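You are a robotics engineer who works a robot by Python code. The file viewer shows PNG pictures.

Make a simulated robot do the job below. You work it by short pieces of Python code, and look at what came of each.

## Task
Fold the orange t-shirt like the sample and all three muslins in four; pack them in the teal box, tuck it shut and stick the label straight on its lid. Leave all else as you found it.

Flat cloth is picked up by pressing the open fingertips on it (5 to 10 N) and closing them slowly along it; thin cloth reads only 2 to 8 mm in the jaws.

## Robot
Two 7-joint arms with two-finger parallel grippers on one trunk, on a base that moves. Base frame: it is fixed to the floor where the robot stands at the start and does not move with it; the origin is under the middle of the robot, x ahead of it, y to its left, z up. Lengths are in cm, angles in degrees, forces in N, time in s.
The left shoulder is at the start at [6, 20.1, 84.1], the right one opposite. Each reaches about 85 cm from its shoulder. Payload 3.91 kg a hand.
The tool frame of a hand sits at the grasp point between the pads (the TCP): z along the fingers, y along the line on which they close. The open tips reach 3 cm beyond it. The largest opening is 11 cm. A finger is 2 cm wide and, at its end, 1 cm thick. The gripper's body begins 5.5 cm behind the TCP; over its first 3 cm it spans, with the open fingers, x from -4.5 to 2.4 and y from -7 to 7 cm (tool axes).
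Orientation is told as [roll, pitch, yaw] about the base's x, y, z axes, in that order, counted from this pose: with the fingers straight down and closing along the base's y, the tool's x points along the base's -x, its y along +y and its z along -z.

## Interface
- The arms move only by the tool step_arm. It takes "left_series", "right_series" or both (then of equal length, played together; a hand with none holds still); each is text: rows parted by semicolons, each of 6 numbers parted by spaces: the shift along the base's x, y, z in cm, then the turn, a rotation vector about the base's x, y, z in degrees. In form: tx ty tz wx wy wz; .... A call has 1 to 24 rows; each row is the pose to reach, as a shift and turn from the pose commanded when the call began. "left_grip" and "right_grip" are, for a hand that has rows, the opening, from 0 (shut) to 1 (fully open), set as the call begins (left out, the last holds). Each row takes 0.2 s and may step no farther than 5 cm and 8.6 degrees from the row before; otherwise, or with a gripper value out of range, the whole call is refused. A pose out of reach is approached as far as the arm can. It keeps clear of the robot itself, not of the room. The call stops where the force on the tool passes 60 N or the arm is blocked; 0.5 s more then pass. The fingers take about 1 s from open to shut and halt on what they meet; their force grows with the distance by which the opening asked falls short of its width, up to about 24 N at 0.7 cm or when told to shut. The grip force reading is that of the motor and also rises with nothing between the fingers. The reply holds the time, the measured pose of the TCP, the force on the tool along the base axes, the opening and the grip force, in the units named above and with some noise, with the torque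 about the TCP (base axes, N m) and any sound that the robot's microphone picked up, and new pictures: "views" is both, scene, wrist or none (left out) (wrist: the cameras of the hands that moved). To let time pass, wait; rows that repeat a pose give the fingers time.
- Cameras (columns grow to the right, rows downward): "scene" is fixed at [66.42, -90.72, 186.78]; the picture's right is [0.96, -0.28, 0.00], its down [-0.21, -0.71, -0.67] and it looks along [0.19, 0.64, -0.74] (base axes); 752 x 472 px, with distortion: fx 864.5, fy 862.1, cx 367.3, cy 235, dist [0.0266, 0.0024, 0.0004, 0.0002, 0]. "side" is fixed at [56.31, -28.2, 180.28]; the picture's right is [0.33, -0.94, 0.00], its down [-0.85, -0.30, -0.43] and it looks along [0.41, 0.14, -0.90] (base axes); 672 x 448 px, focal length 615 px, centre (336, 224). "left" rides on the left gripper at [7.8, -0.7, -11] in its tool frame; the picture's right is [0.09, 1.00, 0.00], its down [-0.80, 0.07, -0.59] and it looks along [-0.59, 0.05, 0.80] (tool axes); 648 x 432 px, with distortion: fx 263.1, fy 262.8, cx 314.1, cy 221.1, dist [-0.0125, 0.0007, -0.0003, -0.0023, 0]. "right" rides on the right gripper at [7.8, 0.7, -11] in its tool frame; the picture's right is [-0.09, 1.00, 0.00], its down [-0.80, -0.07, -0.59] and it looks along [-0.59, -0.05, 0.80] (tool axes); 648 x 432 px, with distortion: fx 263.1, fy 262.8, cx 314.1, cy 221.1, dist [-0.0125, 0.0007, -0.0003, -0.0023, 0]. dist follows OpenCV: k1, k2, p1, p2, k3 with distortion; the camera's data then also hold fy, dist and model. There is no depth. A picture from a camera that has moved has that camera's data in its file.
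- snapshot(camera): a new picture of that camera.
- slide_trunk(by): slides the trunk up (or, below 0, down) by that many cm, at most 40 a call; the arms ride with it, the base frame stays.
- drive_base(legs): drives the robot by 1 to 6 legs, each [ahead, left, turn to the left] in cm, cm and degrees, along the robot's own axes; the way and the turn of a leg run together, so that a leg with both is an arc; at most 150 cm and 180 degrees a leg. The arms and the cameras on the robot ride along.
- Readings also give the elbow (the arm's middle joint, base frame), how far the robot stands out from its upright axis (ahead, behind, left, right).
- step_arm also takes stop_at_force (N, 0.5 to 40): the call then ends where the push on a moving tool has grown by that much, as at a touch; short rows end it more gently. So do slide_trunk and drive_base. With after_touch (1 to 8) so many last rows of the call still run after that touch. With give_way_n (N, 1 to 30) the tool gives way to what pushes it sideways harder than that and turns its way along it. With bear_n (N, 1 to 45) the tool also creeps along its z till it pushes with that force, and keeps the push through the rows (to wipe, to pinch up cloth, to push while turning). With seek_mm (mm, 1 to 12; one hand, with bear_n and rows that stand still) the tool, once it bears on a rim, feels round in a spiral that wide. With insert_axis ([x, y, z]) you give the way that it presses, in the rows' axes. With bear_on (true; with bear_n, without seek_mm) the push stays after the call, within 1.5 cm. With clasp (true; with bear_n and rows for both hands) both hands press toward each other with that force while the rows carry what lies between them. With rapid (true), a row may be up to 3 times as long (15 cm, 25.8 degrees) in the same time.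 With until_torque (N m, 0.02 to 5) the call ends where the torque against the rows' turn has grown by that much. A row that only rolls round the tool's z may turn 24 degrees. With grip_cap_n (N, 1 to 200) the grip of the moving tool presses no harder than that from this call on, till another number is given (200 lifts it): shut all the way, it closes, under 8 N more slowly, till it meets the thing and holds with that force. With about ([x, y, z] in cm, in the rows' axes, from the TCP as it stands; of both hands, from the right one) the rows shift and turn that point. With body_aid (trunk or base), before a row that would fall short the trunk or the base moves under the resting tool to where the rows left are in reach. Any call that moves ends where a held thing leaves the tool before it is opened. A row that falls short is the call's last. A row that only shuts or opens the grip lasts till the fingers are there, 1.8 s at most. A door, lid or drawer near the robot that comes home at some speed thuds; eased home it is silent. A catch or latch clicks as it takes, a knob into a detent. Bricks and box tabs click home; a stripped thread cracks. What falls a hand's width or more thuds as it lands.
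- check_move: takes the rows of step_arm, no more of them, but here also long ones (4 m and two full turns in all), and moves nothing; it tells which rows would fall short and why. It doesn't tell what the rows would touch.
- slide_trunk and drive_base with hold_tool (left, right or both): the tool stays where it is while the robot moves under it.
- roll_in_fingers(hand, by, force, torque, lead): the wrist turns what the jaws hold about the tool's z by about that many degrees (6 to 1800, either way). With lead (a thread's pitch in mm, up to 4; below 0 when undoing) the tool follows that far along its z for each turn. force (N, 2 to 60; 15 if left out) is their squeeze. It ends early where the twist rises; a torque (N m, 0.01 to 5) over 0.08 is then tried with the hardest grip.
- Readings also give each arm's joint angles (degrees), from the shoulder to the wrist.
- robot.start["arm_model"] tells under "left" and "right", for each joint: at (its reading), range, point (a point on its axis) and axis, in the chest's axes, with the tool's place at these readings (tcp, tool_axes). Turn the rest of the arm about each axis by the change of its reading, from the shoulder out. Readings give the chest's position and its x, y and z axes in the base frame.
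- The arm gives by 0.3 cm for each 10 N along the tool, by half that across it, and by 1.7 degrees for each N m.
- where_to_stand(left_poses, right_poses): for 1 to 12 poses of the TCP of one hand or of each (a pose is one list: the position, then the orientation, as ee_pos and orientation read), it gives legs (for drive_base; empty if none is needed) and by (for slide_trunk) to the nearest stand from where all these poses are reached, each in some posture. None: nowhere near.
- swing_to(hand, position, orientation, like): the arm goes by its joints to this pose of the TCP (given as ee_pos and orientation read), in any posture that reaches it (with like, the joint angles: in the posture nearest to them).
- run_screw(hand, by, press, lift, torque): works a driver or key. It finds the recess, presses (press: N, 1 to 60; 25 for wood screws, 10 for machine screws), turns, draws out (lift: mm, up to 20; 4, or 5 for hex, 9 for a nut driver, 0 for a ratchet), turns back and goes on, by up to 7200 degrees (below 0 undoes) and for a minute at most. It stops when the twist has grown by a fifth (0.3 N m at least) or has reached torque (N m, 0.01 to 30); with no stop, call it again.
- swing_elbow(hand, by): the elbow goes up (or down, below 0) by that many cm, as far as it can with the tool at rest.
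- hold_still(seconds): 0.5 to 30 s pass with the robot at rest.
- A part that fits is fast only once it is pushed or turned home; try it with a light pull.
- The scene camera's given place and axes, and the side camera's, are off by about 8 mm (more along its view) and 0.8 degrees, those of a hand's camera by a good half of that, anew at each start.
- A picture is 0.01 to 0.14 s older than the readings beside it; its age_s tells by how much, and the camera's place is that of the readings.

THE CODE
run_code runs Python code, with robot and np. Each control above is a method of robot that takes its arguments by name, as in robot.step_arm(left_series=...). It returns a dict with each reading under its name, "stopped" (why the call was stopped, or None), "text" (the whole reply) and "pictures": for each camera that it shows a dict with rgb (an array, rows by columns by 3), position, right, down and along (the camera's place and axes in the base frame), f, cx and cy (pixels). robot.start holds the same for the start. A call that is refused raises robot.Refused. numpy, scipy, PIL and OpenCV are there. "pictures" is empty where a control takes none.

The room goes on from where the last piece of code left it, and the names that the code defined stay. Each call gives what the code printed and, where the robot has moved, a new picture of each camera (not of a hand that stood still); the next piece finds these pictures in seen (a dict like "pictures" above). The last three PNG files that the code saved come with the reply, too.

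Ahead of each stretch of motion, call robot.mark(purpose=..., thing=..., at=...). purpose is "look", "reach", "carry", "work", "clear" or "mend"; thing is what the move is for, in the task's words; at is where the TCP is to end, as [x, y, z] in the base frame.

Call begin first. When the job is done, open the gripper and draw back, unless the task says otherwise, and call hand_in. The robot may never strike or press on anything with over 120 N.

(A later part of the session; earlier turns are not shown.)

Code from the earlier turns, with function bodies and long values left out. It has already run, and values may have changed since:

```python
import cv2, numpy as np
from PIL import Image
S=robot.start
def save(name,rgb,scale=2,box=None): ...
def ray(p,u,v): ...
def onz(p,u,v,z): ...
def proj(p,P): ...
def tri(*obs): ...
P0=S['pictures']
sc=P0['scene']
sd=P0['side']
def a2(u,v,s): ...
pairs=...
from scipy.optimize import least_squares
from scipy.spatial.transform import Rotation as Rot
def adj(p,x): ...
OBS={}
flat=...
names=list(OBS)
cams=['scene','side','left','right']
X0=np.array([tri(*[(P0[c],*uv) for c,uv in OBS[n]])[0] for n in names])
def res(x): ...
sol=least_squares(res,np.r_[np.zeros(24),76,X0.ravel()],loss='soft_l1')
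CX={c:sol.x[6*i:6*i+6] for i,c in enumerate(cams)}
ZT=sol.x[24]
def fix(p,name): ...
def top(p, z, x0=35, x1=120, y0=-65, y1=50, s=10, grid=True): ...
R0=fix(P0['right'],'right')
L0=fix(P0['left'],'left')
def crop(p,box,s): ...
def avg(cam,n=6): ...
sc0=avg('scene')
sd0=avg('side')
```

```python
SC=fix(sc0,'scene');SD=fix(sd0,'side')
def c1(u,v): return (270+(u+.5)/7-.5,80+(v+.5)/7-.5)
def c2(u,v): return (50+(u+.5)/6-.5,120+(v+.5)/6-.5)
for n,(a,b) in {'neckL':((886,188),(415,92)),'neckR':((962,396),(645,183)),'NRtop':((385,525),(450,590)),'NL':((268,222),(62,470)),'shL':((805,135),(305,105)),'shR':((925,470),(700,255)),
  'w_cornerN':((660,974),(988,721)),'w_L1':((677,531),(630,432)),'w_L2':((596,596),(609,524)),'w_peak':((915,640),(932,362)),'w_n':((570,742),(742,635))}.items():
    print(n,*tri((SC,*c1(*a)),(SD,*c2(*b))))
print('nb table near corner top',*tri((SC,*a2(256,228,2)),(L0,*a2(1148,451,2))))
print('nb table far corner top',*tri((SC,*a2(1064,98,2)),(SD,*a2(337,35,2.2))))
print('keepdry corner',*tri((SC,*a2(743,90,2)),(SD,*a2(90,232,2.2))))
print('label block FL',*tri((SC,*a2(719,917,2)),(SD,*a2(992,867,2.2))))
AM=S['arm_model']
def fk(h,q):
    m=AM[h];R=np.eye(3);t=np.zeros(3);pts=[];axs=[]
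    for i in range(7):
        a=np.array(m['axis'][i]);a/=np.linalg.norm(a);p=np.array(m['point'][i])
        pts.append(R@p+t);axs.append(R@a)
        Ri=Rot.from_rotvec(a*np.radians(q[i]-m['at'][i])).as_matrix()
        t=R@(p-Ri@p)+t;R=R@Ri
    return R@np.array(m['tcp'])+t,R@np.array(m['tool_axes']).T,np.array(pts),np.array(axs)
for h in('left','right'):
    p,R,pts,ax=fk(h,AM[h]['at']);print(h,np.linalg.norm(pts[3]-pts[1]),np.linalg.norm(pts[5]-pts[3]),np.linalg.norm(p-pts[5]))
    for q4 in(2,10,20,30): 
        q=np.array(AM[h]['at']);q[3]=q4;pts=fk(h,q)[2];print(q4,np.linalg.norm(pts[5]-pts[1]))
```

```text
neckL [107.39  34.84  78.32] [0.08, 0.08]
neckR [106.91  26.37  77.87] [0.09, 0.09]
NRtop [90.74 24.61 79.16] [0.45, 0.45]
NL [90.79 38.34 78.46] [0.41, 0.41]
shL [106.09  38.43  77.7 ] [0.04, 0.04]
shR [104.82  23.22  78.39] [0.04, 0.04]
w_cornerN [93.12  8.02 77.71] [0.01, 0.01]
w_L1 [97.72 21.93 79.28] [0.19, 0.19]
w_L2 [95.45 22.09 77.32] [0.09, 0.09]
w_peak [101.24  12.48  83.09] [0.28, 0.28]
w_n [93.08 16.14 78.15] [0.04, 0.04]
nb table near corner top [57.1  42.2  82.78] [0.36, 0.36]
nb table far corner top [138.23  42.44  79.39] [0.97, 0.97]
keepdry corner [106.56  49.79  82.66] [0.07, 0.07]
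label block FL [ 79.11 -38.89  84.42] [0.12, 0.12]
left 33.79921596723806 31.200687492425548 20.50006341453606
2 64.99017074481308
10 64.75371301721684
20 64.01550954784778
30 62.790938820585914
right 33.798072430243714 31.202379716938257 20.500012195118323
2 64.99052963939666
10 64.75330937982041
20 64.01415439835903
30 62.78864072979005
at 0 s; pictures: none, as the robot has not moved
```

```python
from scipy.interpolate import PchipInterpolator, CubicSpline
from scipy.spatial.transform import Slerp
RB=np.diag([-1.,1,-1])
def O(roll=0,pitch=0,yaw=0): return Rot.from_euler('xyz',[roll,pitch,yaw],degrees=True).as_matrix()@RB
def eul(R): return Rot.from_matrix(R@RB).as_euler('xyz',degrees=True)
def RV(v): return Rot.from_rotvec(np.radians(np.array(v,float))).as_matrix()
def rv(R): return np.degrees(Rot.from_matrix(R).as_rotvec())
def A(*a): return np.array(a,float)
ST={'r':S}
def upd(r):
    ST['r']=r;return r
def pose(h):
    r=ST['r'];return np.array(r[h+'_ee_pos']),O(*r[h+'_orientation'])
def brief(r=None):
    r=r or ST['r']
    print('t',r['clock'],'stopped:',r['stopped'])
    for h in('left','right'):
        print(' ',h[0],r[h+'_ee_pos'],r[h+'_orientation'],'F',r[h+'_force'],'gap',r[h+'_finger_gap'],'gf',r[h+'_finger_force'],'elb',r[h+'_elbow'])
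    for l in r['text'].split('\n'):
        if not any(l.startswith(k) for k in('clock','left_','right_','trunk travel','robot x','stands out','chest')): print('  >',l)
def dense(start,way,n=40,smooth=True):
    ps=np.array([start[0]]+[w[0] for w in way],float);Rs=[start[1]]
    for w in way: Rs.append(Rs[-1] if w[1] is None else w[1])
    return ps,Rs
def plan(W,v=4.,w=7.,smooth=True,ease=True,starts=None):
    # W: {hand:[(pos,R),...]} equal lengths -> {hand:[(pos,R)...]} one per row
    D={h:dense(starts[h] if starts else pose(h),W[h]) for h in W}
    n=len(next(iter(D.values()))[0])
    dt=[max(max(np.linalg.norm(D[h][0][i+1]-D[h][0][i])/v,np.linalg.norm(rv(D[h][1][i+1]@D[h][1][i].T))/w) for h in D)+1e-3 for i in range(n-1)]
    T=np.r_[0,np.cumsum(dt)];tt=np.linspace(0,T[-1],600);F={}
    for h in D:
        f=PchipInterpolator(T,D[h][0]) if smooth and n>2 else (lambda t,P=D[h][0]:np.stack([np.interp(t,T,P[:,k]) for k in range(3)],-1))
        F[h]=(f,Slerp(T,Rot.from_matrix(np.array(D[h][1]))))
    ds=np.zeros(len(tt)-1)
    for h in F:
        p=F[h][0](tt);r=F[h][1](tt)
        ds=np.maximum(ds,np.maximum(np.linalg.norm(np.diff(p,axis=0),axis=1)/v,np.degrees((r[1:]*r[:-1].inv()).magnitude())/w))
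    s=np.r_[0,np.cumsum(ds+1e-9)];Ltot=s[-1]
    if ease and Ltot>1.5:
        N=int(np.ceil(Ltot+1.0));wts=np.ones(N);wts[0]=.6;wts[-1]=.4
    else: N=max(1,int(np.ceil(Ltot-1e-6)));wts=np.ones(N)
    sk=np.cumsum(wts)/wts.sum()*Ltot;tk=np.clip(np.interp(sk,s,tt),0,T[-1])
    return {h:list(zip(F[h][0](tk),F[h][1](tk).as_matrix())) for h in F}
def rows(ps,st): return '; '.join(' '.join('%.3f'%x for x in np.r_[p-st[0],rv(R@st[1].T)]) for p,R in ps)
def run(PL,lg=None,rg=None,hold=0,**kw):
    PL={h:list(PL[h])+[PL[h][-1]]*hold for h in PL}
    N=len(next(iter(PL.values())));k=int(np.ceil(N/24));cut=np.linspace(0,N,k+1).round().astype(int)
    st={h:pose(h) for h in PL}
    for a,b in zip(cut[:-1],cut[1:]):
        args={h+'_series':rows(PL[h][a:b],st[h]) for h in PL}
        if a==0:
            if lg is not None: args['left_grip']=lg/11.
            if rg is not None: args['right_grip']=rg/11.
        r=upd(robot.step_arm(**args,**kw))
        if r['stopped']: break
        st={h:PL[h][b-1] for h in PL}
    return r
def WW(L,R):
    W={}
    if L is not None:W['left']=L
    if R is not None:W['right']=R
    return W
def go(L=None,R=None,v=4.,w=7.,smooth=True,ease=True,**kw):
    return run(plan(WW(L,R),v,w,smooth,ease),**kw)
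def chk(L=None,R=None):
    W=WW(L,R);args={}
    for h in W:
        ps,Rs=dense(pose(h),W[h]);args[h+'_series']=rows(list(zip(ps[1:],Rs[1:])),pose(h))
    r=robot.check_move(**args);print(r['text']);return r
def still(hs,n=3,**kw):
    args={h+'_series':'; '.join(['0 0 0 0 0 0']*n) for h in hs}
    for h,k in(('left','lg'),('right','rg')):
        g=kw.pop(k,None)
        if g is not None: args[h+'_grip']=g/11.
    return upd(robot.step_arm(**args,**kw))
# shirt frame
SO=A(48.07,16.07);SU=A(35.65,-1.5)/np.hypot(35.65,1.5);SV=A(-SU[1],SU[0])
def sp(u,v,z): return np.r_[SO+u*SU+v*SV,z]
def so(p,o): return list(np.r_[p,o])
zt=ZT+3
print(robot.where_to_stand(left_poses=[so(sp(24,18.5,zt),[0,0,0]),so(sp(24,-3,zt),[0,0,0]),so(sp(2,-12,zt),[0,0,0]),so(sp(33,5,zt),[0,0,0])],
  right_poses=[so(sp(2,12,zt),[0,0,0]),so(sp(24,-18,zt),[0,0,0]),so(sp(24,3,zt),[0,0,0]),so(sp(33,-5,zt),[0,0,0])]))
r=chk(L=[(sp(10,12,zt+5),O())],R=[(sp(2,-5,zt+5),O())]);print(r.keys())
```

```text
{'stopped': None, 'text': 'legs: [[30.0, 7.5, 0.0], [0.0, 0.0, 15.0]]\nby: 0.0', 'legs': [[30.0, 7.5, 0.0], [0.0, 0.0, 15.0]], 'by': 0.0, 'pictures': {}}
every row is in reach
dict_keys(['stopped', 'text', 'every row is in reach', 'pictures'])
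at 0 s; pictures: scene, side
```

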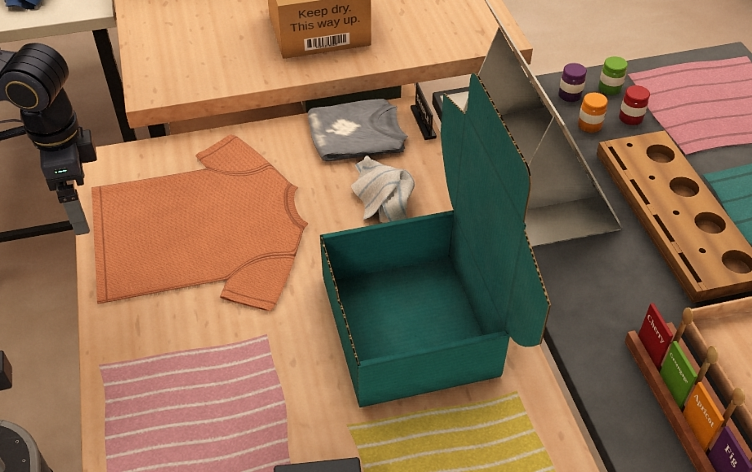

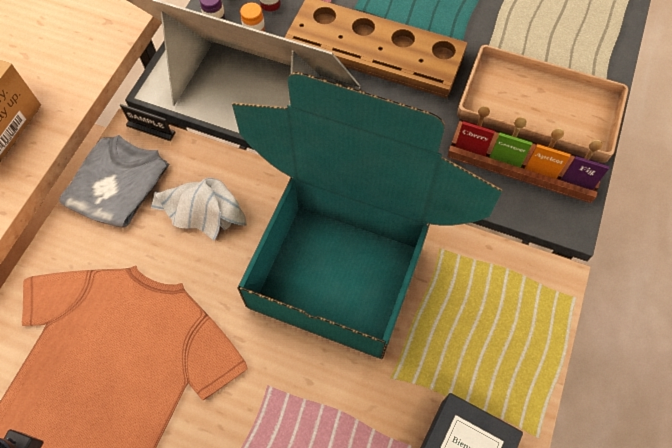

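```python
robot.mark(purpose='reach',thing='orange t-shirt',at=[68,18,108])
upd(robot.slide_trunk(by=12));
upd(robot.drive_base(legs=[[19,9,0]]));print(ST['r']['text'])
z1=zt
print('left fold');
chk(L=[(sp(23.5,18.5,z1+4),O(yaw=-2)),(sp(23.5,18.5,z1),O(yaw=-2)),(sp(23.5,8,z1+10),O(yaw=-2)),(sp(23.5,-3,z1+1),O(yaw=-2))],
    R=[(sp(2,12.5,z1+4),O(yaw=-2)),(sp(2,12.5,z1),O(yaw=-2)),(sp(2,8,z1+4),O(yaw=-2)),(sp(2,3,z1+1),O(yaw=-2))])
```

```text
clock: 4.0
left_ee_pos: [67.73, 18.66, 108.61]
left_orientation: [0.0, 0.1, 0.3]
left_force: [-0.1, 0.0, 0.0]
left_wrist_torque: [0.0, -0.01, 0.0]
left_finger_gap: 11.0
left_finger_force: 0.0
left_joint angles: [-28.0, 29.6, -2.0, 64.1, -17.0, 95.2, 26.0]
left_elbow: [39.6, 32.2, 126.4]
right_ee_pos: [55.55, -16.21, 107.09]
right_orientation: [0.0, 0.2, 0.2]
right_force: [0.0, -0.2, 0.3]
right_wrist_torque: [0.03, 0.01, -0.01]
right_finger_gap: 11.0
right_finger_force: 0.1
right_joint angles: [-10.2, -0.3, 0.5, 94.5, -19.6, 89.8, 11.4]
right_elbow: [24.8, -22.5, 127.8]
trunk travel left (down, up): [-40.5, 18.5]
robot x, y, heading: [19.43, 9.38, 0.3]
stands out: [54.0, 29.0, 30.0, 38.0]
chest position: [19.09, 9.24, 96.08]
chest axes: [[1.0, 0.0037, -0.0019], [-0.0037, 1.0, 0.0003], [0.0019, -0.0003, 1.0]]
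left fold
every row is in reach
at 4 s; pictures: scene, right, left, side
```

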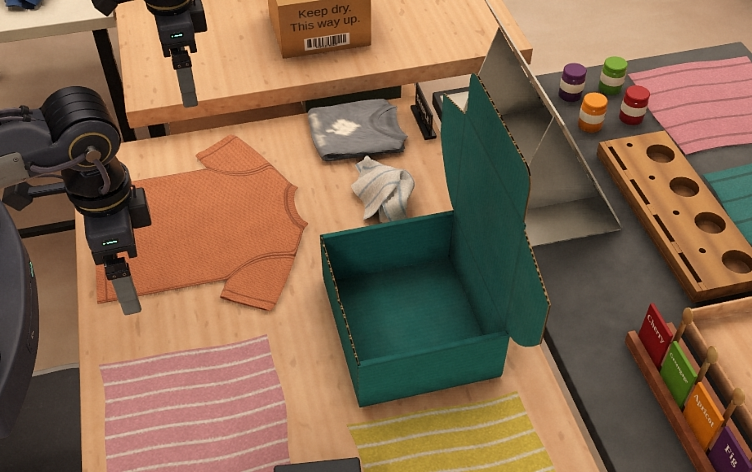

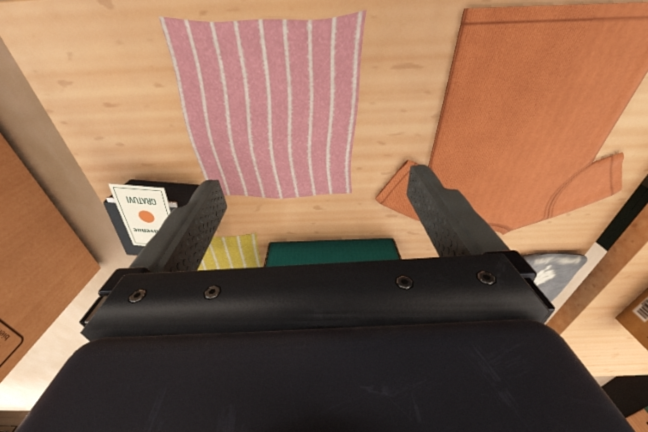

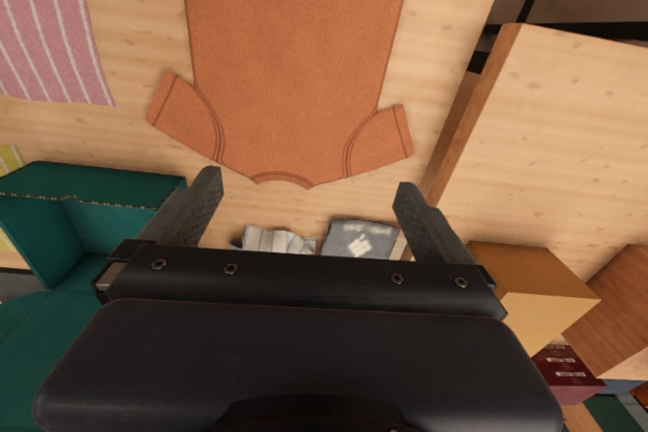

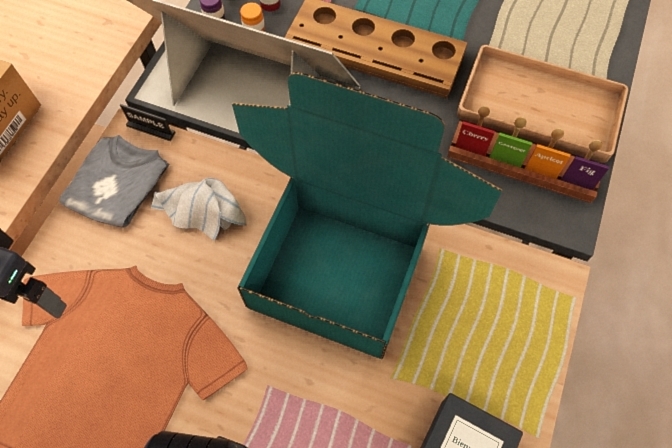

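```python
P1={c:avg(c,4) for c in('scene','side','left','right')}
Image.fromarray(crop(P1['right'],(90,0,648,280),2.8)).save('c1.png')
Image.fromarray(crop(P1['left'],(0,0,540,300),2.8)).save('c2.png')
a=crop(P1['scene'],(160,60,220,120),8);b=crop(P1['scene'],(100,270,160,330),8);c=crop(P1['side'],(20,275,80,335),8)
Image.fromarray(np.hstack([a,b,c])).save('c3.png')
```

```text
at 4 s; pictures: c1.png, c2.png, c3.png
```

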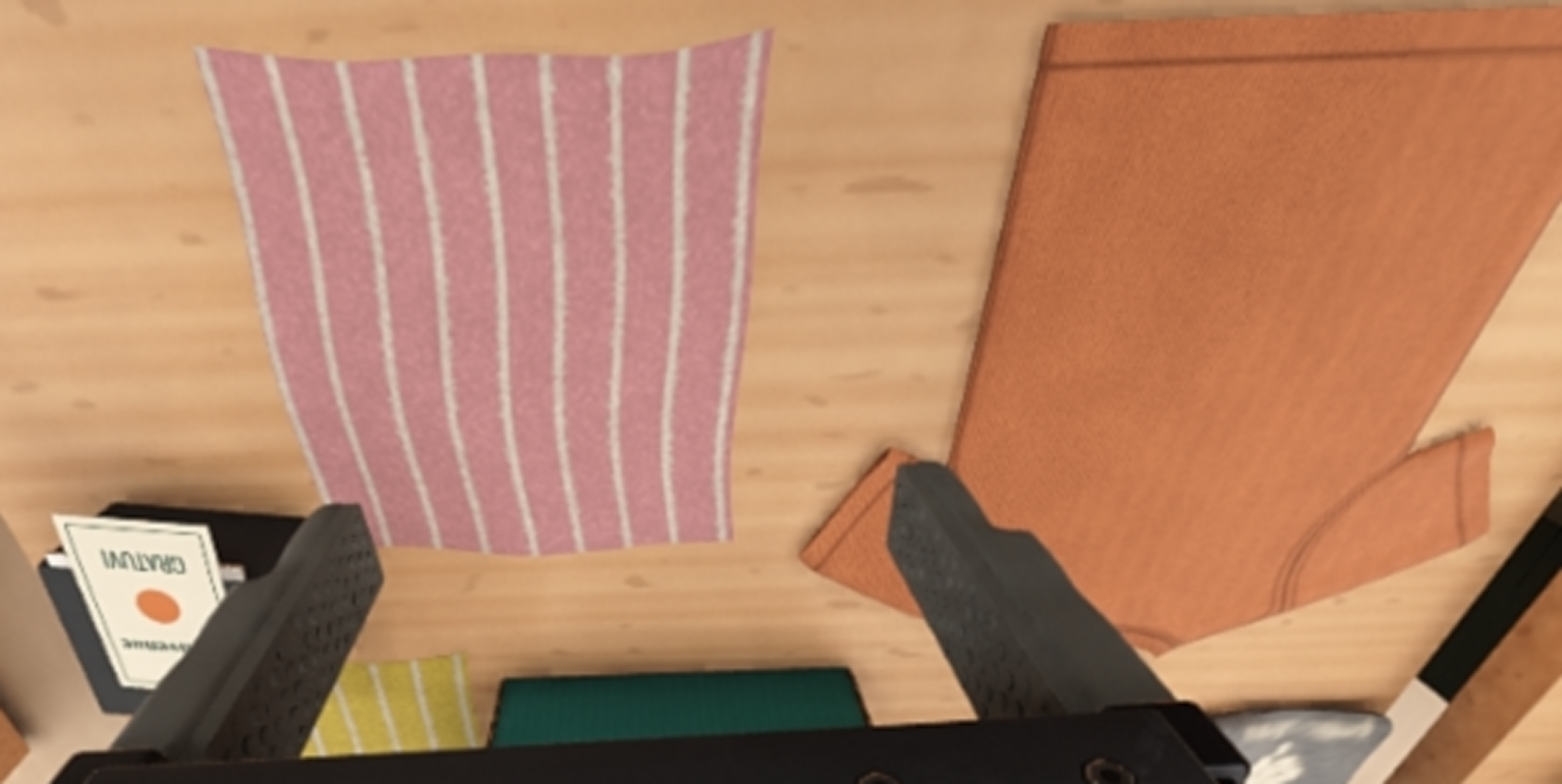

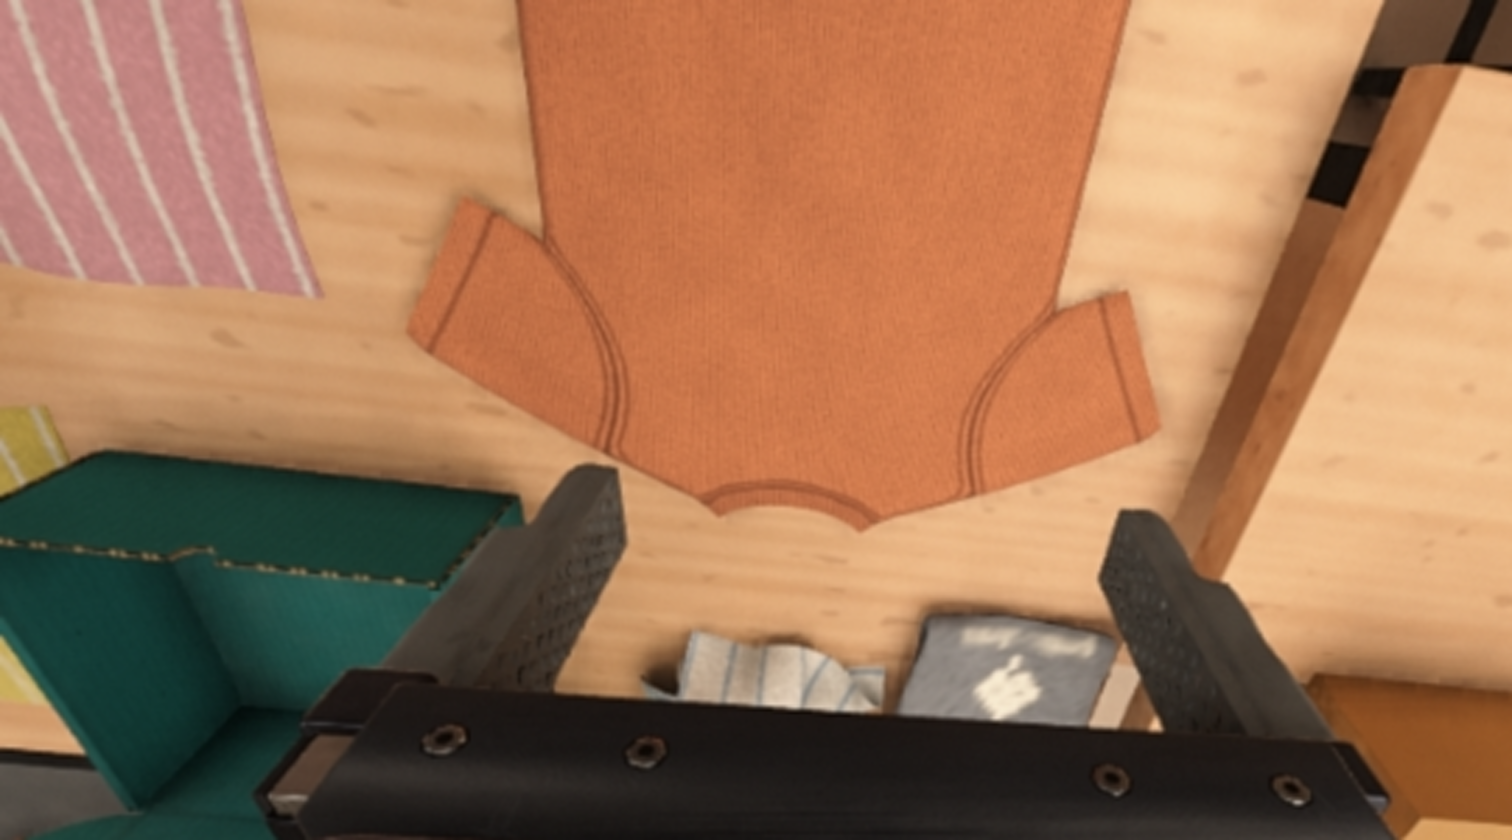

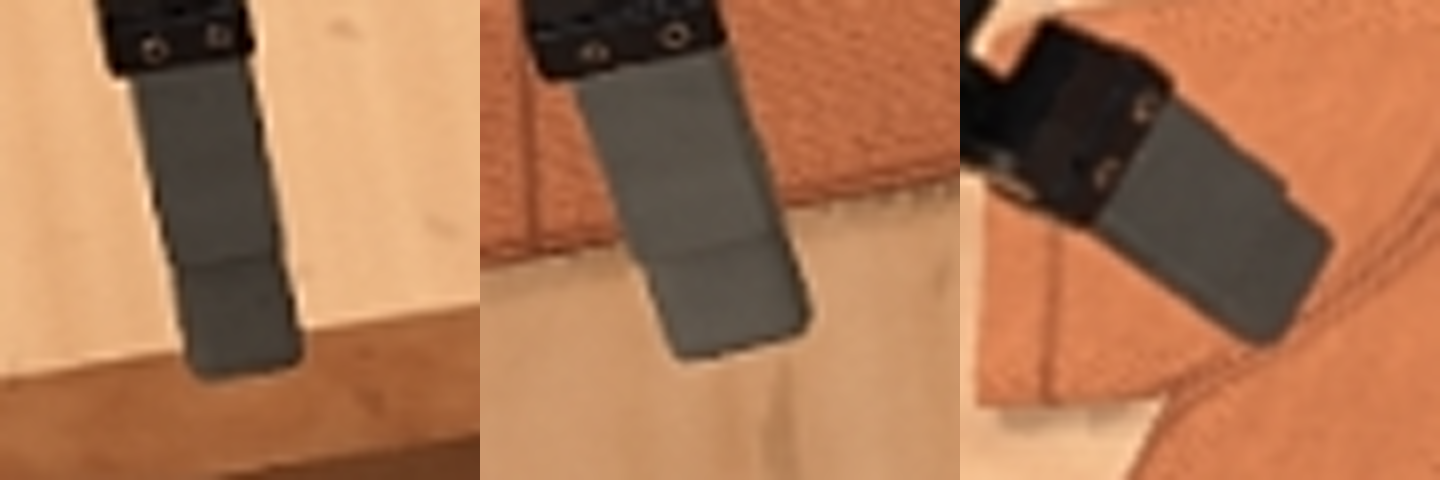

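```python
def adj(p,x):
    q=dict(p);B=np.stack([p['right'],p['down'],p['along']],1)
    U,_,Vt=np.linalg.svd(B);B=U@Vt
    q['position']=np.array(p['position'])+B@x[:3]
    B2=B@RV(x[3:6])
    q['right'],q['down'],q['along']=B2.T
    return q
def cc(x0,y0,s): return lambda u,v:(x0+(u+.5)/s-.5,y0+(v+.5)/s-.5)
OB={n:[(c,P0[c],uv) for c,uv in OBS[n]] for n in OBS}
def add(n,c,p,uv): OB.setdefault(n,[]).append((c,p,uv))
f=cc(90,0,2.8)
for n,uv in {'pinkNR':(195,46),'pinkNL':(773,29),'pinkFL':(733,541),'hemR':(1046,24),'slvR_bot':(891,448),'slvR_top':(801,555),'slvL_bot':(1494,428),'slvL_top':(1490,531),'pitL':(1410,453),'neckL':(1155,656),'yelNL':(466,654),'boxNRbot':(502,679),'boxNLbot':(849,668)}.items(): add(n,'right',P1['right'],f(*uv))
add('pinkNR','right',P0['right'],a2(504,397,2))
f=cc(0,0,2.8)
for n,uv in {'pinkFL':(324,297),'slvR_bot':(464,197),'slvR_top':(407,332),'pitR':(545,238),'neckR':(719,517),'neckL':(861,532),'slvL_top':(1160,432),'slvL_bot':(1128,291),'pitL':(1056,310),'yelNL':(47,405),'boxNRbot':(105,450),'boxNLbot':(518,496),'boxNLtop':(437,588)}.items(): add(n,'left',P1['left'],f(*uv))
add('boxNLbot','side',P0['side'],cc(220,60,4)(106,986))
flat+=['pinkNR','boxNLbot']
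def tp(h,v,r=None):
    r=r or ST['r'];return np.array(r[h+'_ee_pos'])+O(*r[h+'_orientation'])@np.array(v,float)
KN=[('scene',P1['scene'],cc(160,60,8)(245,374),tp('left',(0,-6.4,3)),.7),('scene',P1['scene'],cc(100,270,8)(265,347),tp('right',(0,-6.4,3)),.7),
    ('side',P1['side'],cc(20,275,8)(348,296),tp('left',(0,-6.4,3)),.7),
    ('right',P1['right'],cc(90,0,2.8)(359,504),tp('right',(1,-5.5,2.9)),2.5),('right',P1['right'],cc(90,0,2.8)(896,465),tp('right',(1,5.5,2.9)),2.5),
    ('left',P1['left'],cc(0,0,2.8)(616,467),tp('left',(1,-5.5,2.9)),2.5),('left',P1['left'],cc(0,0,2.8)(1119,510),tp('left',(1,5.5,2.9)),2.5)]
def bundle(ztab=None):
    global CX,ZT,PT
    names=list(OB);X0=np.array([tri(*[(p,*uv) for c,p,uv in OB[n]])[0] for n in names])
    def res(x):
        Cx={c:x[6*i:6*i+6] for i,c in enumerate(cams)};cache={}
        def C(c,p):
            if id(p) not in cache: cache[id(p)]=adj(p,Cx[c])
            return cache[id(p)]
        z=x[24];X=x[25:].reshape(-1,3);r=[]
        for n,Xi in zip(names,X):
            for c,p,uv in OB[n]: r+=list((proj(C(c,p),Xi)[0]-uv)/0.7)
            if n in flat: r.append((Xi[2]-z-(0 if n in('tabNL','boxNRbot','boxNLbot') else .15 if n[:3] in('pin','yel') else .3))/0.15)
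        for c,p,uv,X,s in KN: r+=list((proj(C(c,p),X)[0]-uv)/s)
        for i,c in enumerate(cams):
            s=1 if i<2 else .55
            r+=list(x[6*i:6*i+3]/(0.6*s))+list(x[6*i+3:6*i+6]/(0.6*s))
        if ztab: r.append((z-ztab)/.03)
        return np.array(r)
    sol=least_squares(res,np.r_[np.zeros(24),77,X0.ravel()],loss='soft_l1')
    CX={c:sol.x[6*i:6*i+6] for i,c in enumerate(cams)};ZT=sol.x[24];PT=dict(zip(names,sol.x[25:].reshape(-1,3)))
    print(sol.x[:24].reshape(4,6),ZT,sol.cost)
    for n in PT:print(n,PT[n])
    for c,p,uv,X,s in KN: print(c,proj(fix(p,c),X)[0]-uv)
bundle()
```

```text
[[-0.71  0.3  -0.12  0.12 -0.39  0.19]
 [ 0.07 -0.52  0.03  0.   -0.03  0.1 ]
 [ 0.21  0.27 -0.94 -0.11  0.26  0.08]
 [-0.04 -0.01  0.22 -0.34  0.02 -0.25]] 77.76923661129244 77.34741254700474
neckL [83.57 19.18 78.01]
neckR [83.25  9.84 77.97]
slvL_top [74.95 36.85 78.03]
slvL_bot [67.35 32.43 78.21]
slvR_top [73.27 -6.68 78.08]
slvR_bot [66.2  -1.97 78.17]
pitR [67.77  1.6  78.06]
pitL [68.8  28.75 78.02]
pinkFL [ 71.82 -10.99  77.79]
yelNL [ 79.61 -29.63  77.78]
yelFL [104.58 -31.54  78.  ]
boxNLtop [82.89 -2.74 88.54]
boxNRtop [ 82.   -27.19  88.54]
boxNRbot [ 82.08 -27.34  77.9 ]
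boxFRtop [103.33 -27.93  88.43]
boxFLtop [104.21  -3.29  88.17]
flapLtip [104.63   4.88 105.17]
flapRtip [103.28 -36.26 105.35]
lidL [104.17  -4.61 109.14]
lidR [103.3  -27.02 109.44]
hemL [48.34 29.32 78.15]
hemR [47.35  2.38 78.05]
pinkNL [46.69 -9.25 77.85]
tabNL [45.7  40.92 77.71]
pinkNR [ 45.28 -34.06  77.97]
boxNLbot [83.06 -2.58 77.86]
scene [ 0.1  -0.43]
scene [-0.06 -0.2 ]
side [ 0.12 -0.07]
right [-0.78 -0.24]
right [-1.05 -0.68]
left [1.07 0.06]
left [-0.46 -1.03]
at 4 s; pictures: none, as the robot has not moved
```

```python
SO=(PT['hemL'][:2]+PT['hemR'][:2])/2;d=(PT['neckL'][:2]+PT['neckR'][:2])/2-SO;SU=d/np.linalg.norm(d);SV=A(-SU[1],SU[0]);SY=np.degrees(np.arctan2(SU[1],SU[0]))
def uv_(P): return A((P[:2]-SO)@SU,(P[:2]-SO)@SV)
for n in PT:
    if n[:3] in('nec','slv','pit','hem'): print(n,uv_(PT[n]))
zt=ZT+3
a,b=uv_(PT['slvL_top']),uv_(PT['slvL_bot']);t=(a-b)/np.linalg.norm(a-b);nrm=A(-t[1],t[0])
gs=3.4;gh=3.0
pS=a-t*3.2-nrm*(0.8+gs/2);yS=SY+np.degrees(np.arctan2(t[1],t[0]));pH=A(1.6,13.5-0.8-gh/2)
print(pS,yS,pH)
Lw=[(sp(*pS,zt+8),O(yaw=yS)),(sp(*pS,zt+1.6),O(yaw=yS))];Rw=[(sp(*pH,zt+8),O(yaw=SY)),(sp(*pH,zt+1.6),O(yaw=SY))]
chk(Lw,Rw)
robot.mark(purpose='reach',thing='orange t-shirt, left sleeve and hem corner',at=list(Lw[-1][0]))
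go(Lw,Rw,lg=gs,rg=gh);brief()
```

```text
neckL [35.58  4.67]
neckR [35.61 -4.67]
slvL_top [26.29 22.  ]
slvL_bot [18.87 17.3 ]
slvR_top [ 26.26 -21.56]
slvR_bot [ 19.01 -17.12]
pitR [ 20.45 -13.49]
pitL [20.46 13.68]
hemL [-0.02 13.48]
hemR [  0.02 -13.48]
[24.93 18.18] 30.18764648526468 [ 1.6 11.2]
every row is in reach
t 8.4 stopped: None
  l [73.29, 33.1, 82.52] [-0.1, -0.1, 30.1] F [0.2, 0.0, 0.1] gap 3.37 gf 0.0 elb [47.3, 35.5, 120.6]
  r [49.78, 27.07, 82.46] [0.0, -0.2, -2.1] F [-0.1, 0.2, -0.1] gap 2.97 gf 0.1 elb [43.7, 2.2, 121.1]
  > left joints allow a turn about the tool's z of: [230.0, -160.0]
  > right joints allow a turn about the tool's z of: [140.0, -280.0]
at 8 s; pictures: scene, right, left, side
```

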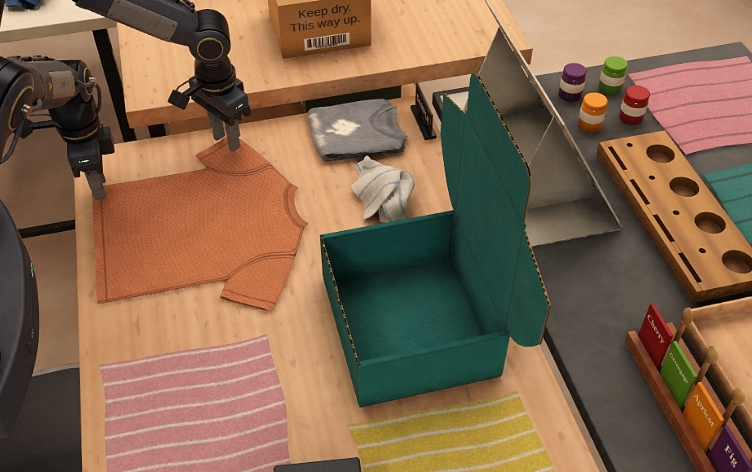

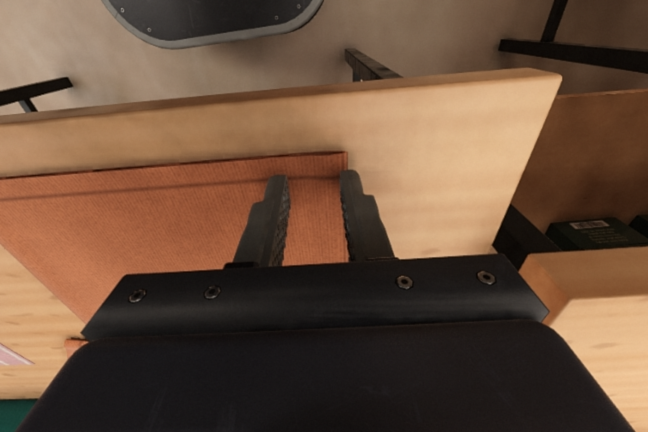

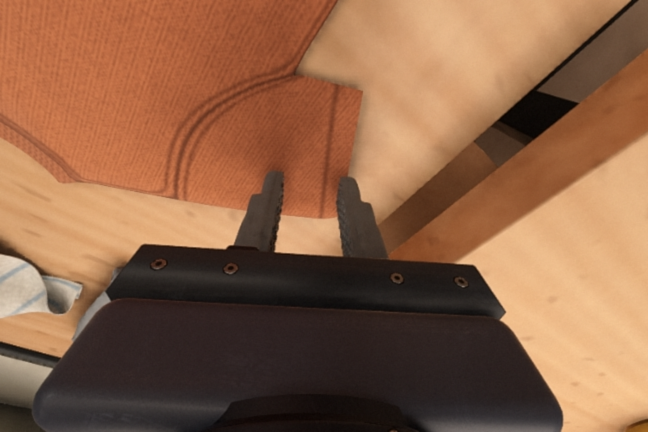

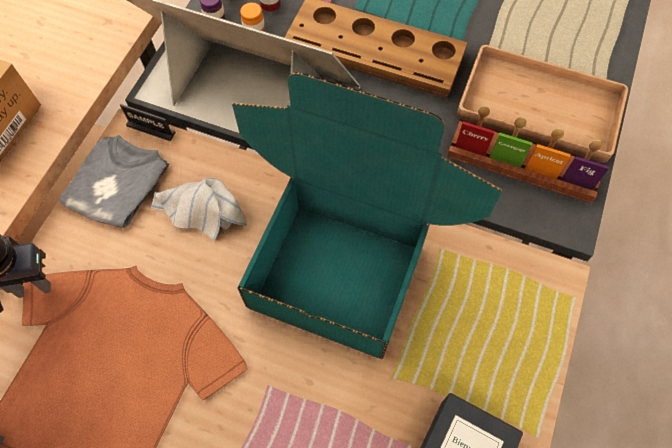

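```python
robot.mark(purpose='reach',thing='orange t-shirt, left sleeve and hem corner',at=list(sp(*pS,zt)))
go([(sp(*pS,zt+.7),O(yaw=yS))],[(sp(*pH,zt+.7),O(yaw=SY))])
still(['left','right'],4,bear_n=7);brief()
still(['left','right'],6,bear_n=7,lg=0,rg=0,grip_cap_n=22);brief()
def wz(names=('left','right'),fn='w.png',box=(170,60,470,290),s=2.6):
    ims=[crop(avg(n,2),box,s) for n in names];Image.fromarray(np.hstack(ims)).save(fn)
wz()
```

```text
t 10.2 stopped: None
  l [73.44, 33.05, 81.25] [0.0, -0.1, 30.1] F [-0.5, 0.3, 7.9] gap 3.37 gf 0.2 elb [48.0, 35.4, 120.0]
  r [49.83, 26.95, 81.23] [-0.1, 0.3, -2.1] F [-0.6, -0.2, 7.4] gap 2.97 gf 0.0 elb [44.1, 2.6, 120.5]
  > left joints allow a turn about the tool's z of: [230.0, -160.0]
  > right joints allow a turn about the tool's z of: [150.0, -270.0]
t 16.4 stopped: None
  l [73.47, 33.06, 81.26] [0.1, -0.2, 30.1] F [-0.9, 0.4, 7.0] gap 0.55 gf 3.9 elb [48.0, 35.3, 120.0]
  r [49.86, 26.96, 81.24] [0.0, 0.3, -2.1] F [0.8, -1.1, 6.9] gap 0.48 gf 6.7 elb [44.1, 2.6, 120.5]
  > left joints allow a turn about the tool's z of: [230.0, -160.0]
  > right joints allow a turn about the tool's z of: [150.0, -270.0]
at 16 s; pictures: scene, right, left, side, w.png
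```

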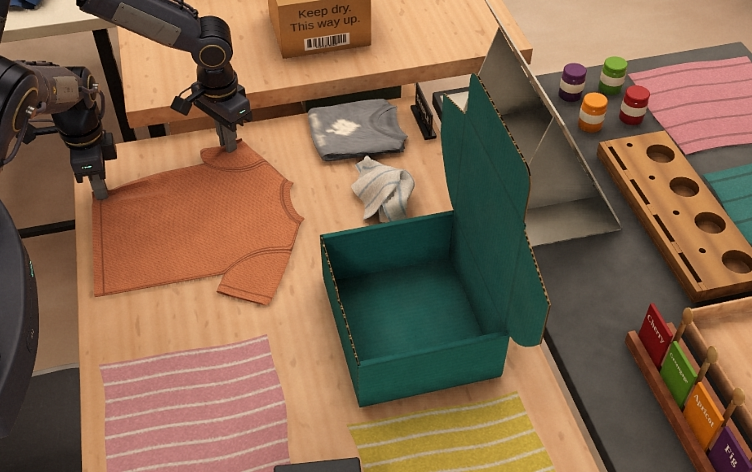

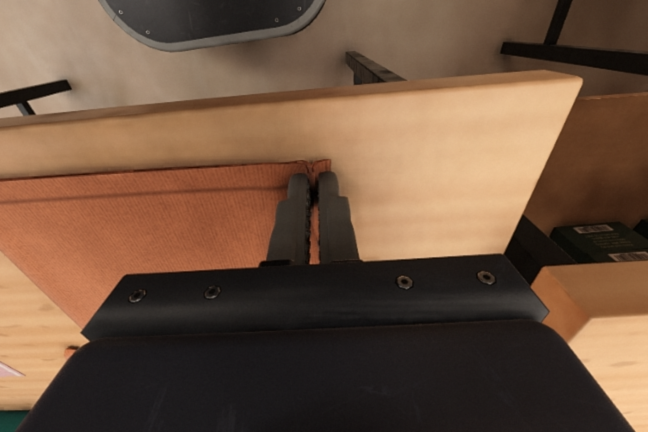

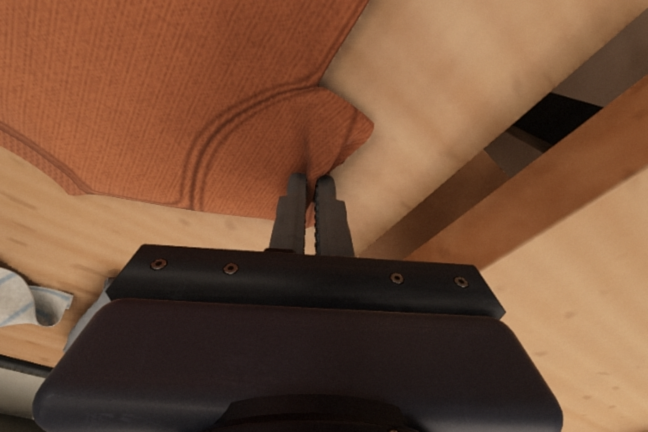

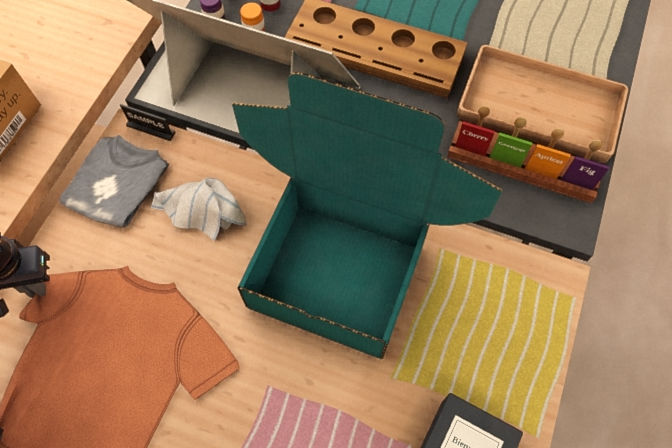

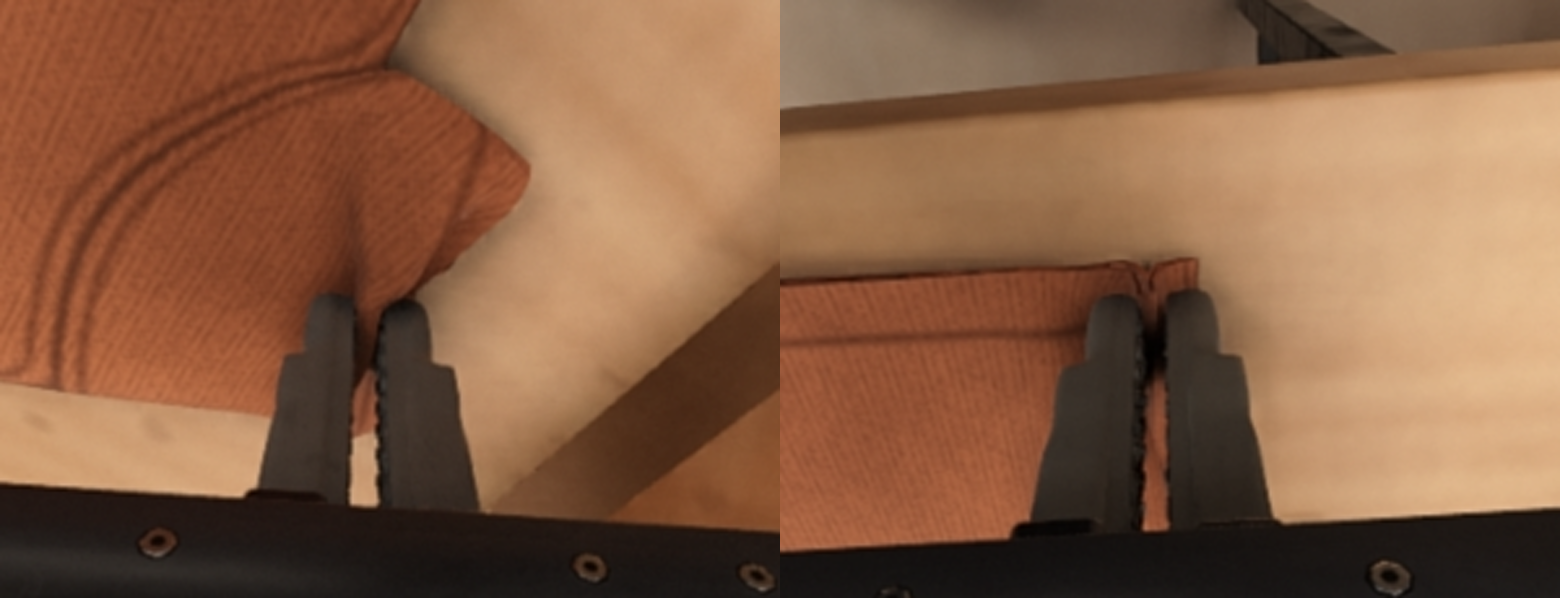

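```python
ZT=78.0;zt=ZT+3
bundle(ztab=77.95)
def tv(cam,x0,x1,y0,y1,s=20,z=None,n=3,p=None):
    p=p or avg(cam,n)
    return top(fix(p,cam),ZT+.3 if z is None else z,x0,x1,y0,y1,s)
Image.fromarray(tv('scene',44,88,-10,42,s=24)).save('t1.png')
```

```text
[[-0.65  0.38 -0.05  0.17 -0.44  0.21]
 [ 0.1  -0.53  0.   -0.01 -0.03  0.12]
 [ 0.21  0.31 -1.01 -0.1   0.18  0.06]
 [-0.05  0.02  0.1  -0.37 -0.02 -0.24]] 77.94363674292713 77.97053449458873
neckL [83.52 19.1  78.17]
neckR [83.2   9.77 78.14]
slvL_top [74.91 36.73 78.21]
slvL_bot [67.32 32.32 78.38]
slvR_top [73.23 -6.72 78.24]
slvR_bot [66.16 -2.01 78.32]
pitR [67.75  1.56 78.22]
pitL [68.77 28.65 78.2 ]
pinkFL [ 71.79 -11.02  77.95]
yelNL [ 79.56 -29.66  77.95]
yelFL [104.49 -31.57  78.17]
boxNLtop [82.85 -2.79 88.65]
boxNRtop [ 81.96 -27.22  88.67]
boxNRbot [ 82.03 -27.38  78.06]
boxFRtop [103.25 -27.96  88.54]
boxFLtop [104.13  -3.35  88.29]
flapLtip [104.57   4.82 105.26]
flapRtip [103.22 -36.29 105.42]
lidL [104.12  -4.66 109.21]
lidR [103.25 -27.05 109.49]
hemL [48.31 29.2  78.32]
hemR [47.33  2.35 78.19]
pinkNL [46.68 -9.28 78.  ]
tabNL [45.68 40.73 77.88]
pinkNR [ 45.25 -34.07  78.12]
boxNLbot [83.01 -2.63 78.03]
scene [ 0.25 -0.23]
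scene [-0.02 -0.04]
side [ 0.1 -0.1]
right [ 0.17 -0.56]
right [-1.58 -0.95]
left [ 1.92 -0.32]
left [-0.39 -1.44]
at 16 s; pictures: t1.png
```

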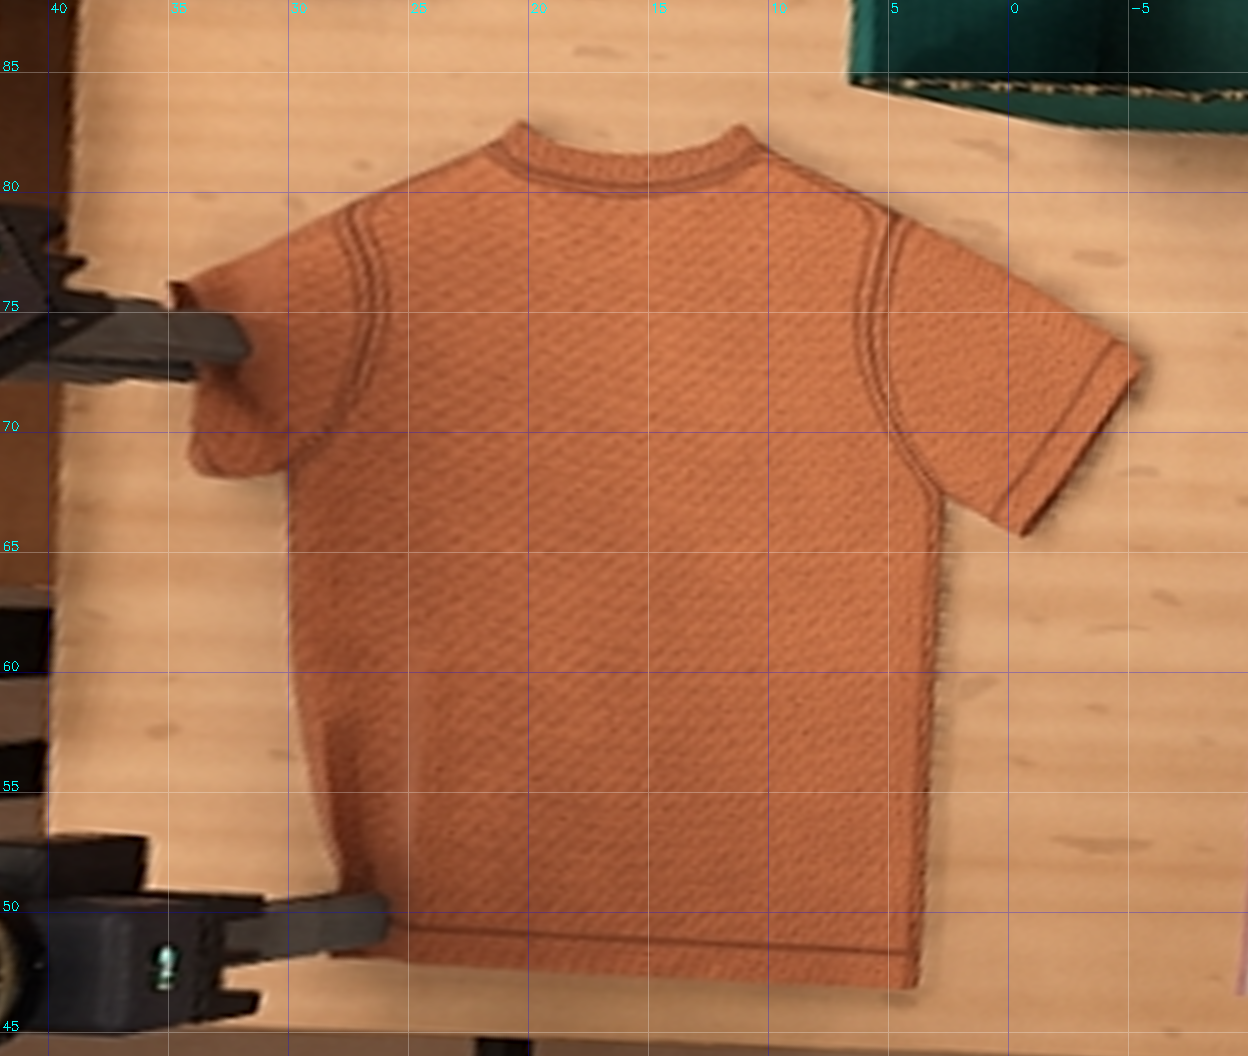

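```python
SO=A(47.35,17.27);SY=-2.3;SU=A(np.cos(np.radians(SY)),np.sin(np.radians(SY)));SV=A(-SU[1],SU[0])
def tip(P,R): return (np.array(P,float)-R@A(0,0,3),R)   # TCP pose from fingertip point
def tipof(h): p,R=pose(h);return p+R@A(0,0,3)
print(uv_(tipof('left')),uv_(tipof('right')))
def arc(u0,v0,v1,h,z1,y0,y1,tilt,n=6,u1=None):
    out=[]
    for k in range(1,n+1):
        s=k/n;c=(1-np.cos(np.pi*s))/2
        z=ZT+.3+h*np.sin(np.pi*s)+(z1-.3)*c
        out.append(tip(sp(u0 if u1 is None else u0+(u1-u0)*c,v0+(v1-v0)*c,z),O(roll=tilt*s,yaw=y0+(y1-y0)*c)))
    return out
uL,vL=uv_(tipof('left'));uR,vR=uv_(tipof('right'))
Lw=arc(uL,vL,-1.3,6.3,1.7,30.1,SY-25,30);Rw=arc(uR,vR,5.2,2.3,1.7,SY,SY,35)
r=chk(Lw,Rw)
if r.get('every row is in reach') is not None or 'every row is in reach' in r['text']:
    robot.mark(purpose='work',thing='orange t-shirt, fold left side in',at=list(Lw[-1][0]))
    go(Lw,Rw,v=2.0,w=6);brief();wz()
```

```text
[25.47 16.84] [2.1  9.78]
every row is in reach
t 20.6 stopped: None
  l [72.06, 13.66, 81.85] [29.8, 0.1, -27.3] F [-0.5, 0.5, 1.7] gap 0.36 gf 24.1 elb [47.5, 19.3, 119.0]
  r [49.58, 20.62, 81.8] [35.0, 0.1, -2.6] F [0.2, -0.2, 0.4] gap 0.43 gf 6.5 elb [46.4, -11.5, 122.2]
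  > left joints allow a turn about the tool's z of: [210.0, -150.0]
  > right joints allow a turn about the tool's z of: [200.0, -280.0]
at 21 s; pictures: scene, right, left, side, w.png
```

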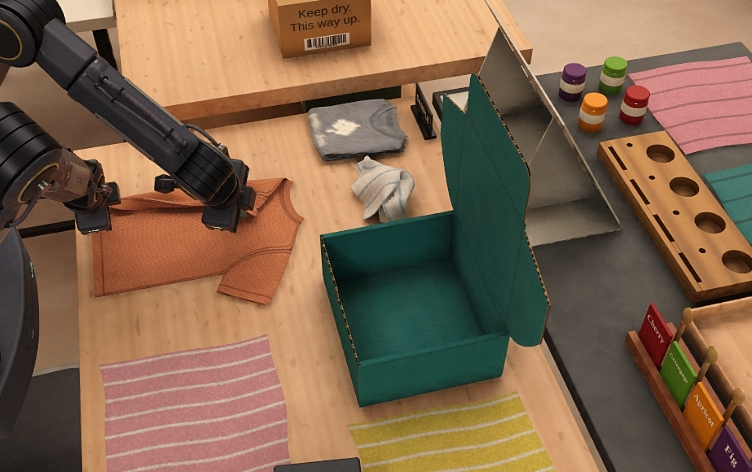

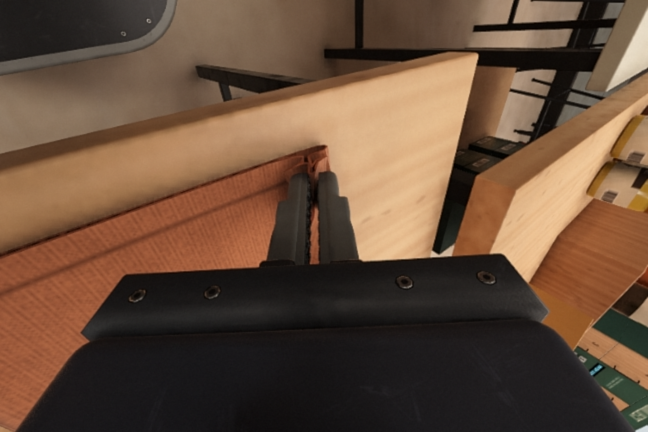

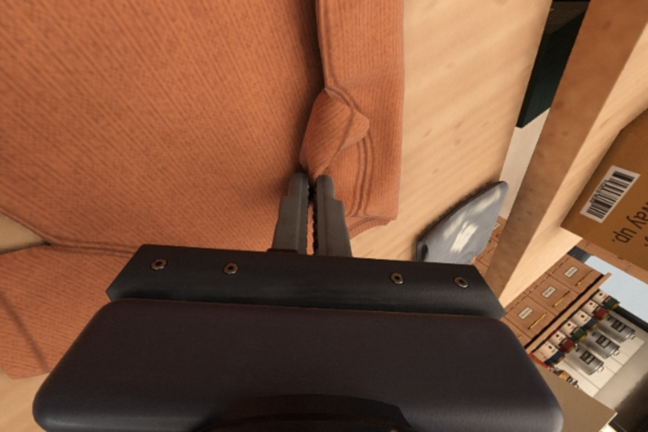

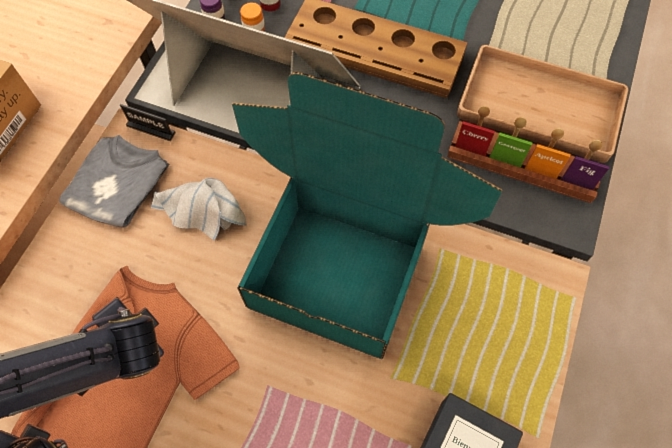

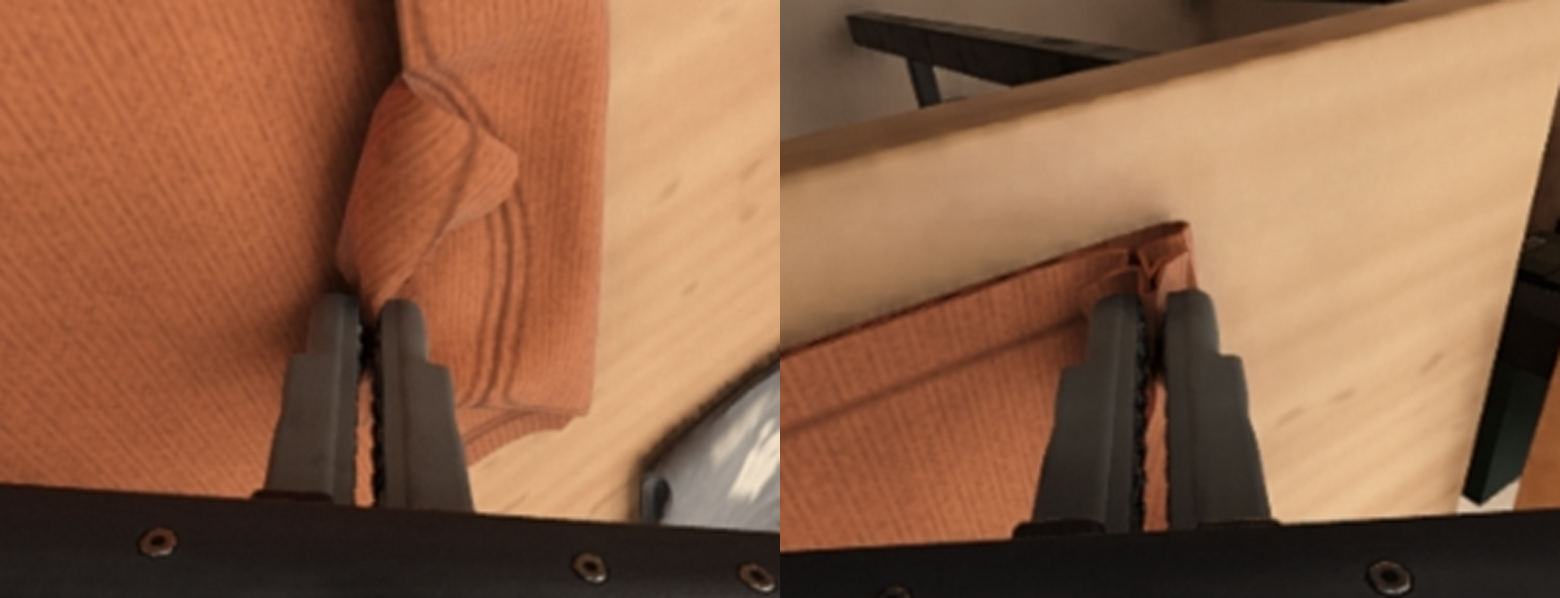

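```python
Image.fromarray(np.hstack([tv('scene',44,88,0,34,s=22),tv('side',44,88,0,34,s=22)])).save('t1.png')
Image.fromarray(np.hstack([tv('right',44,64,12,34,s=32),tv('left',60,80,10,32,s=32)])).save('t2.png')
```

```text
at 21 s; pictures: t1.png, t2.png
```

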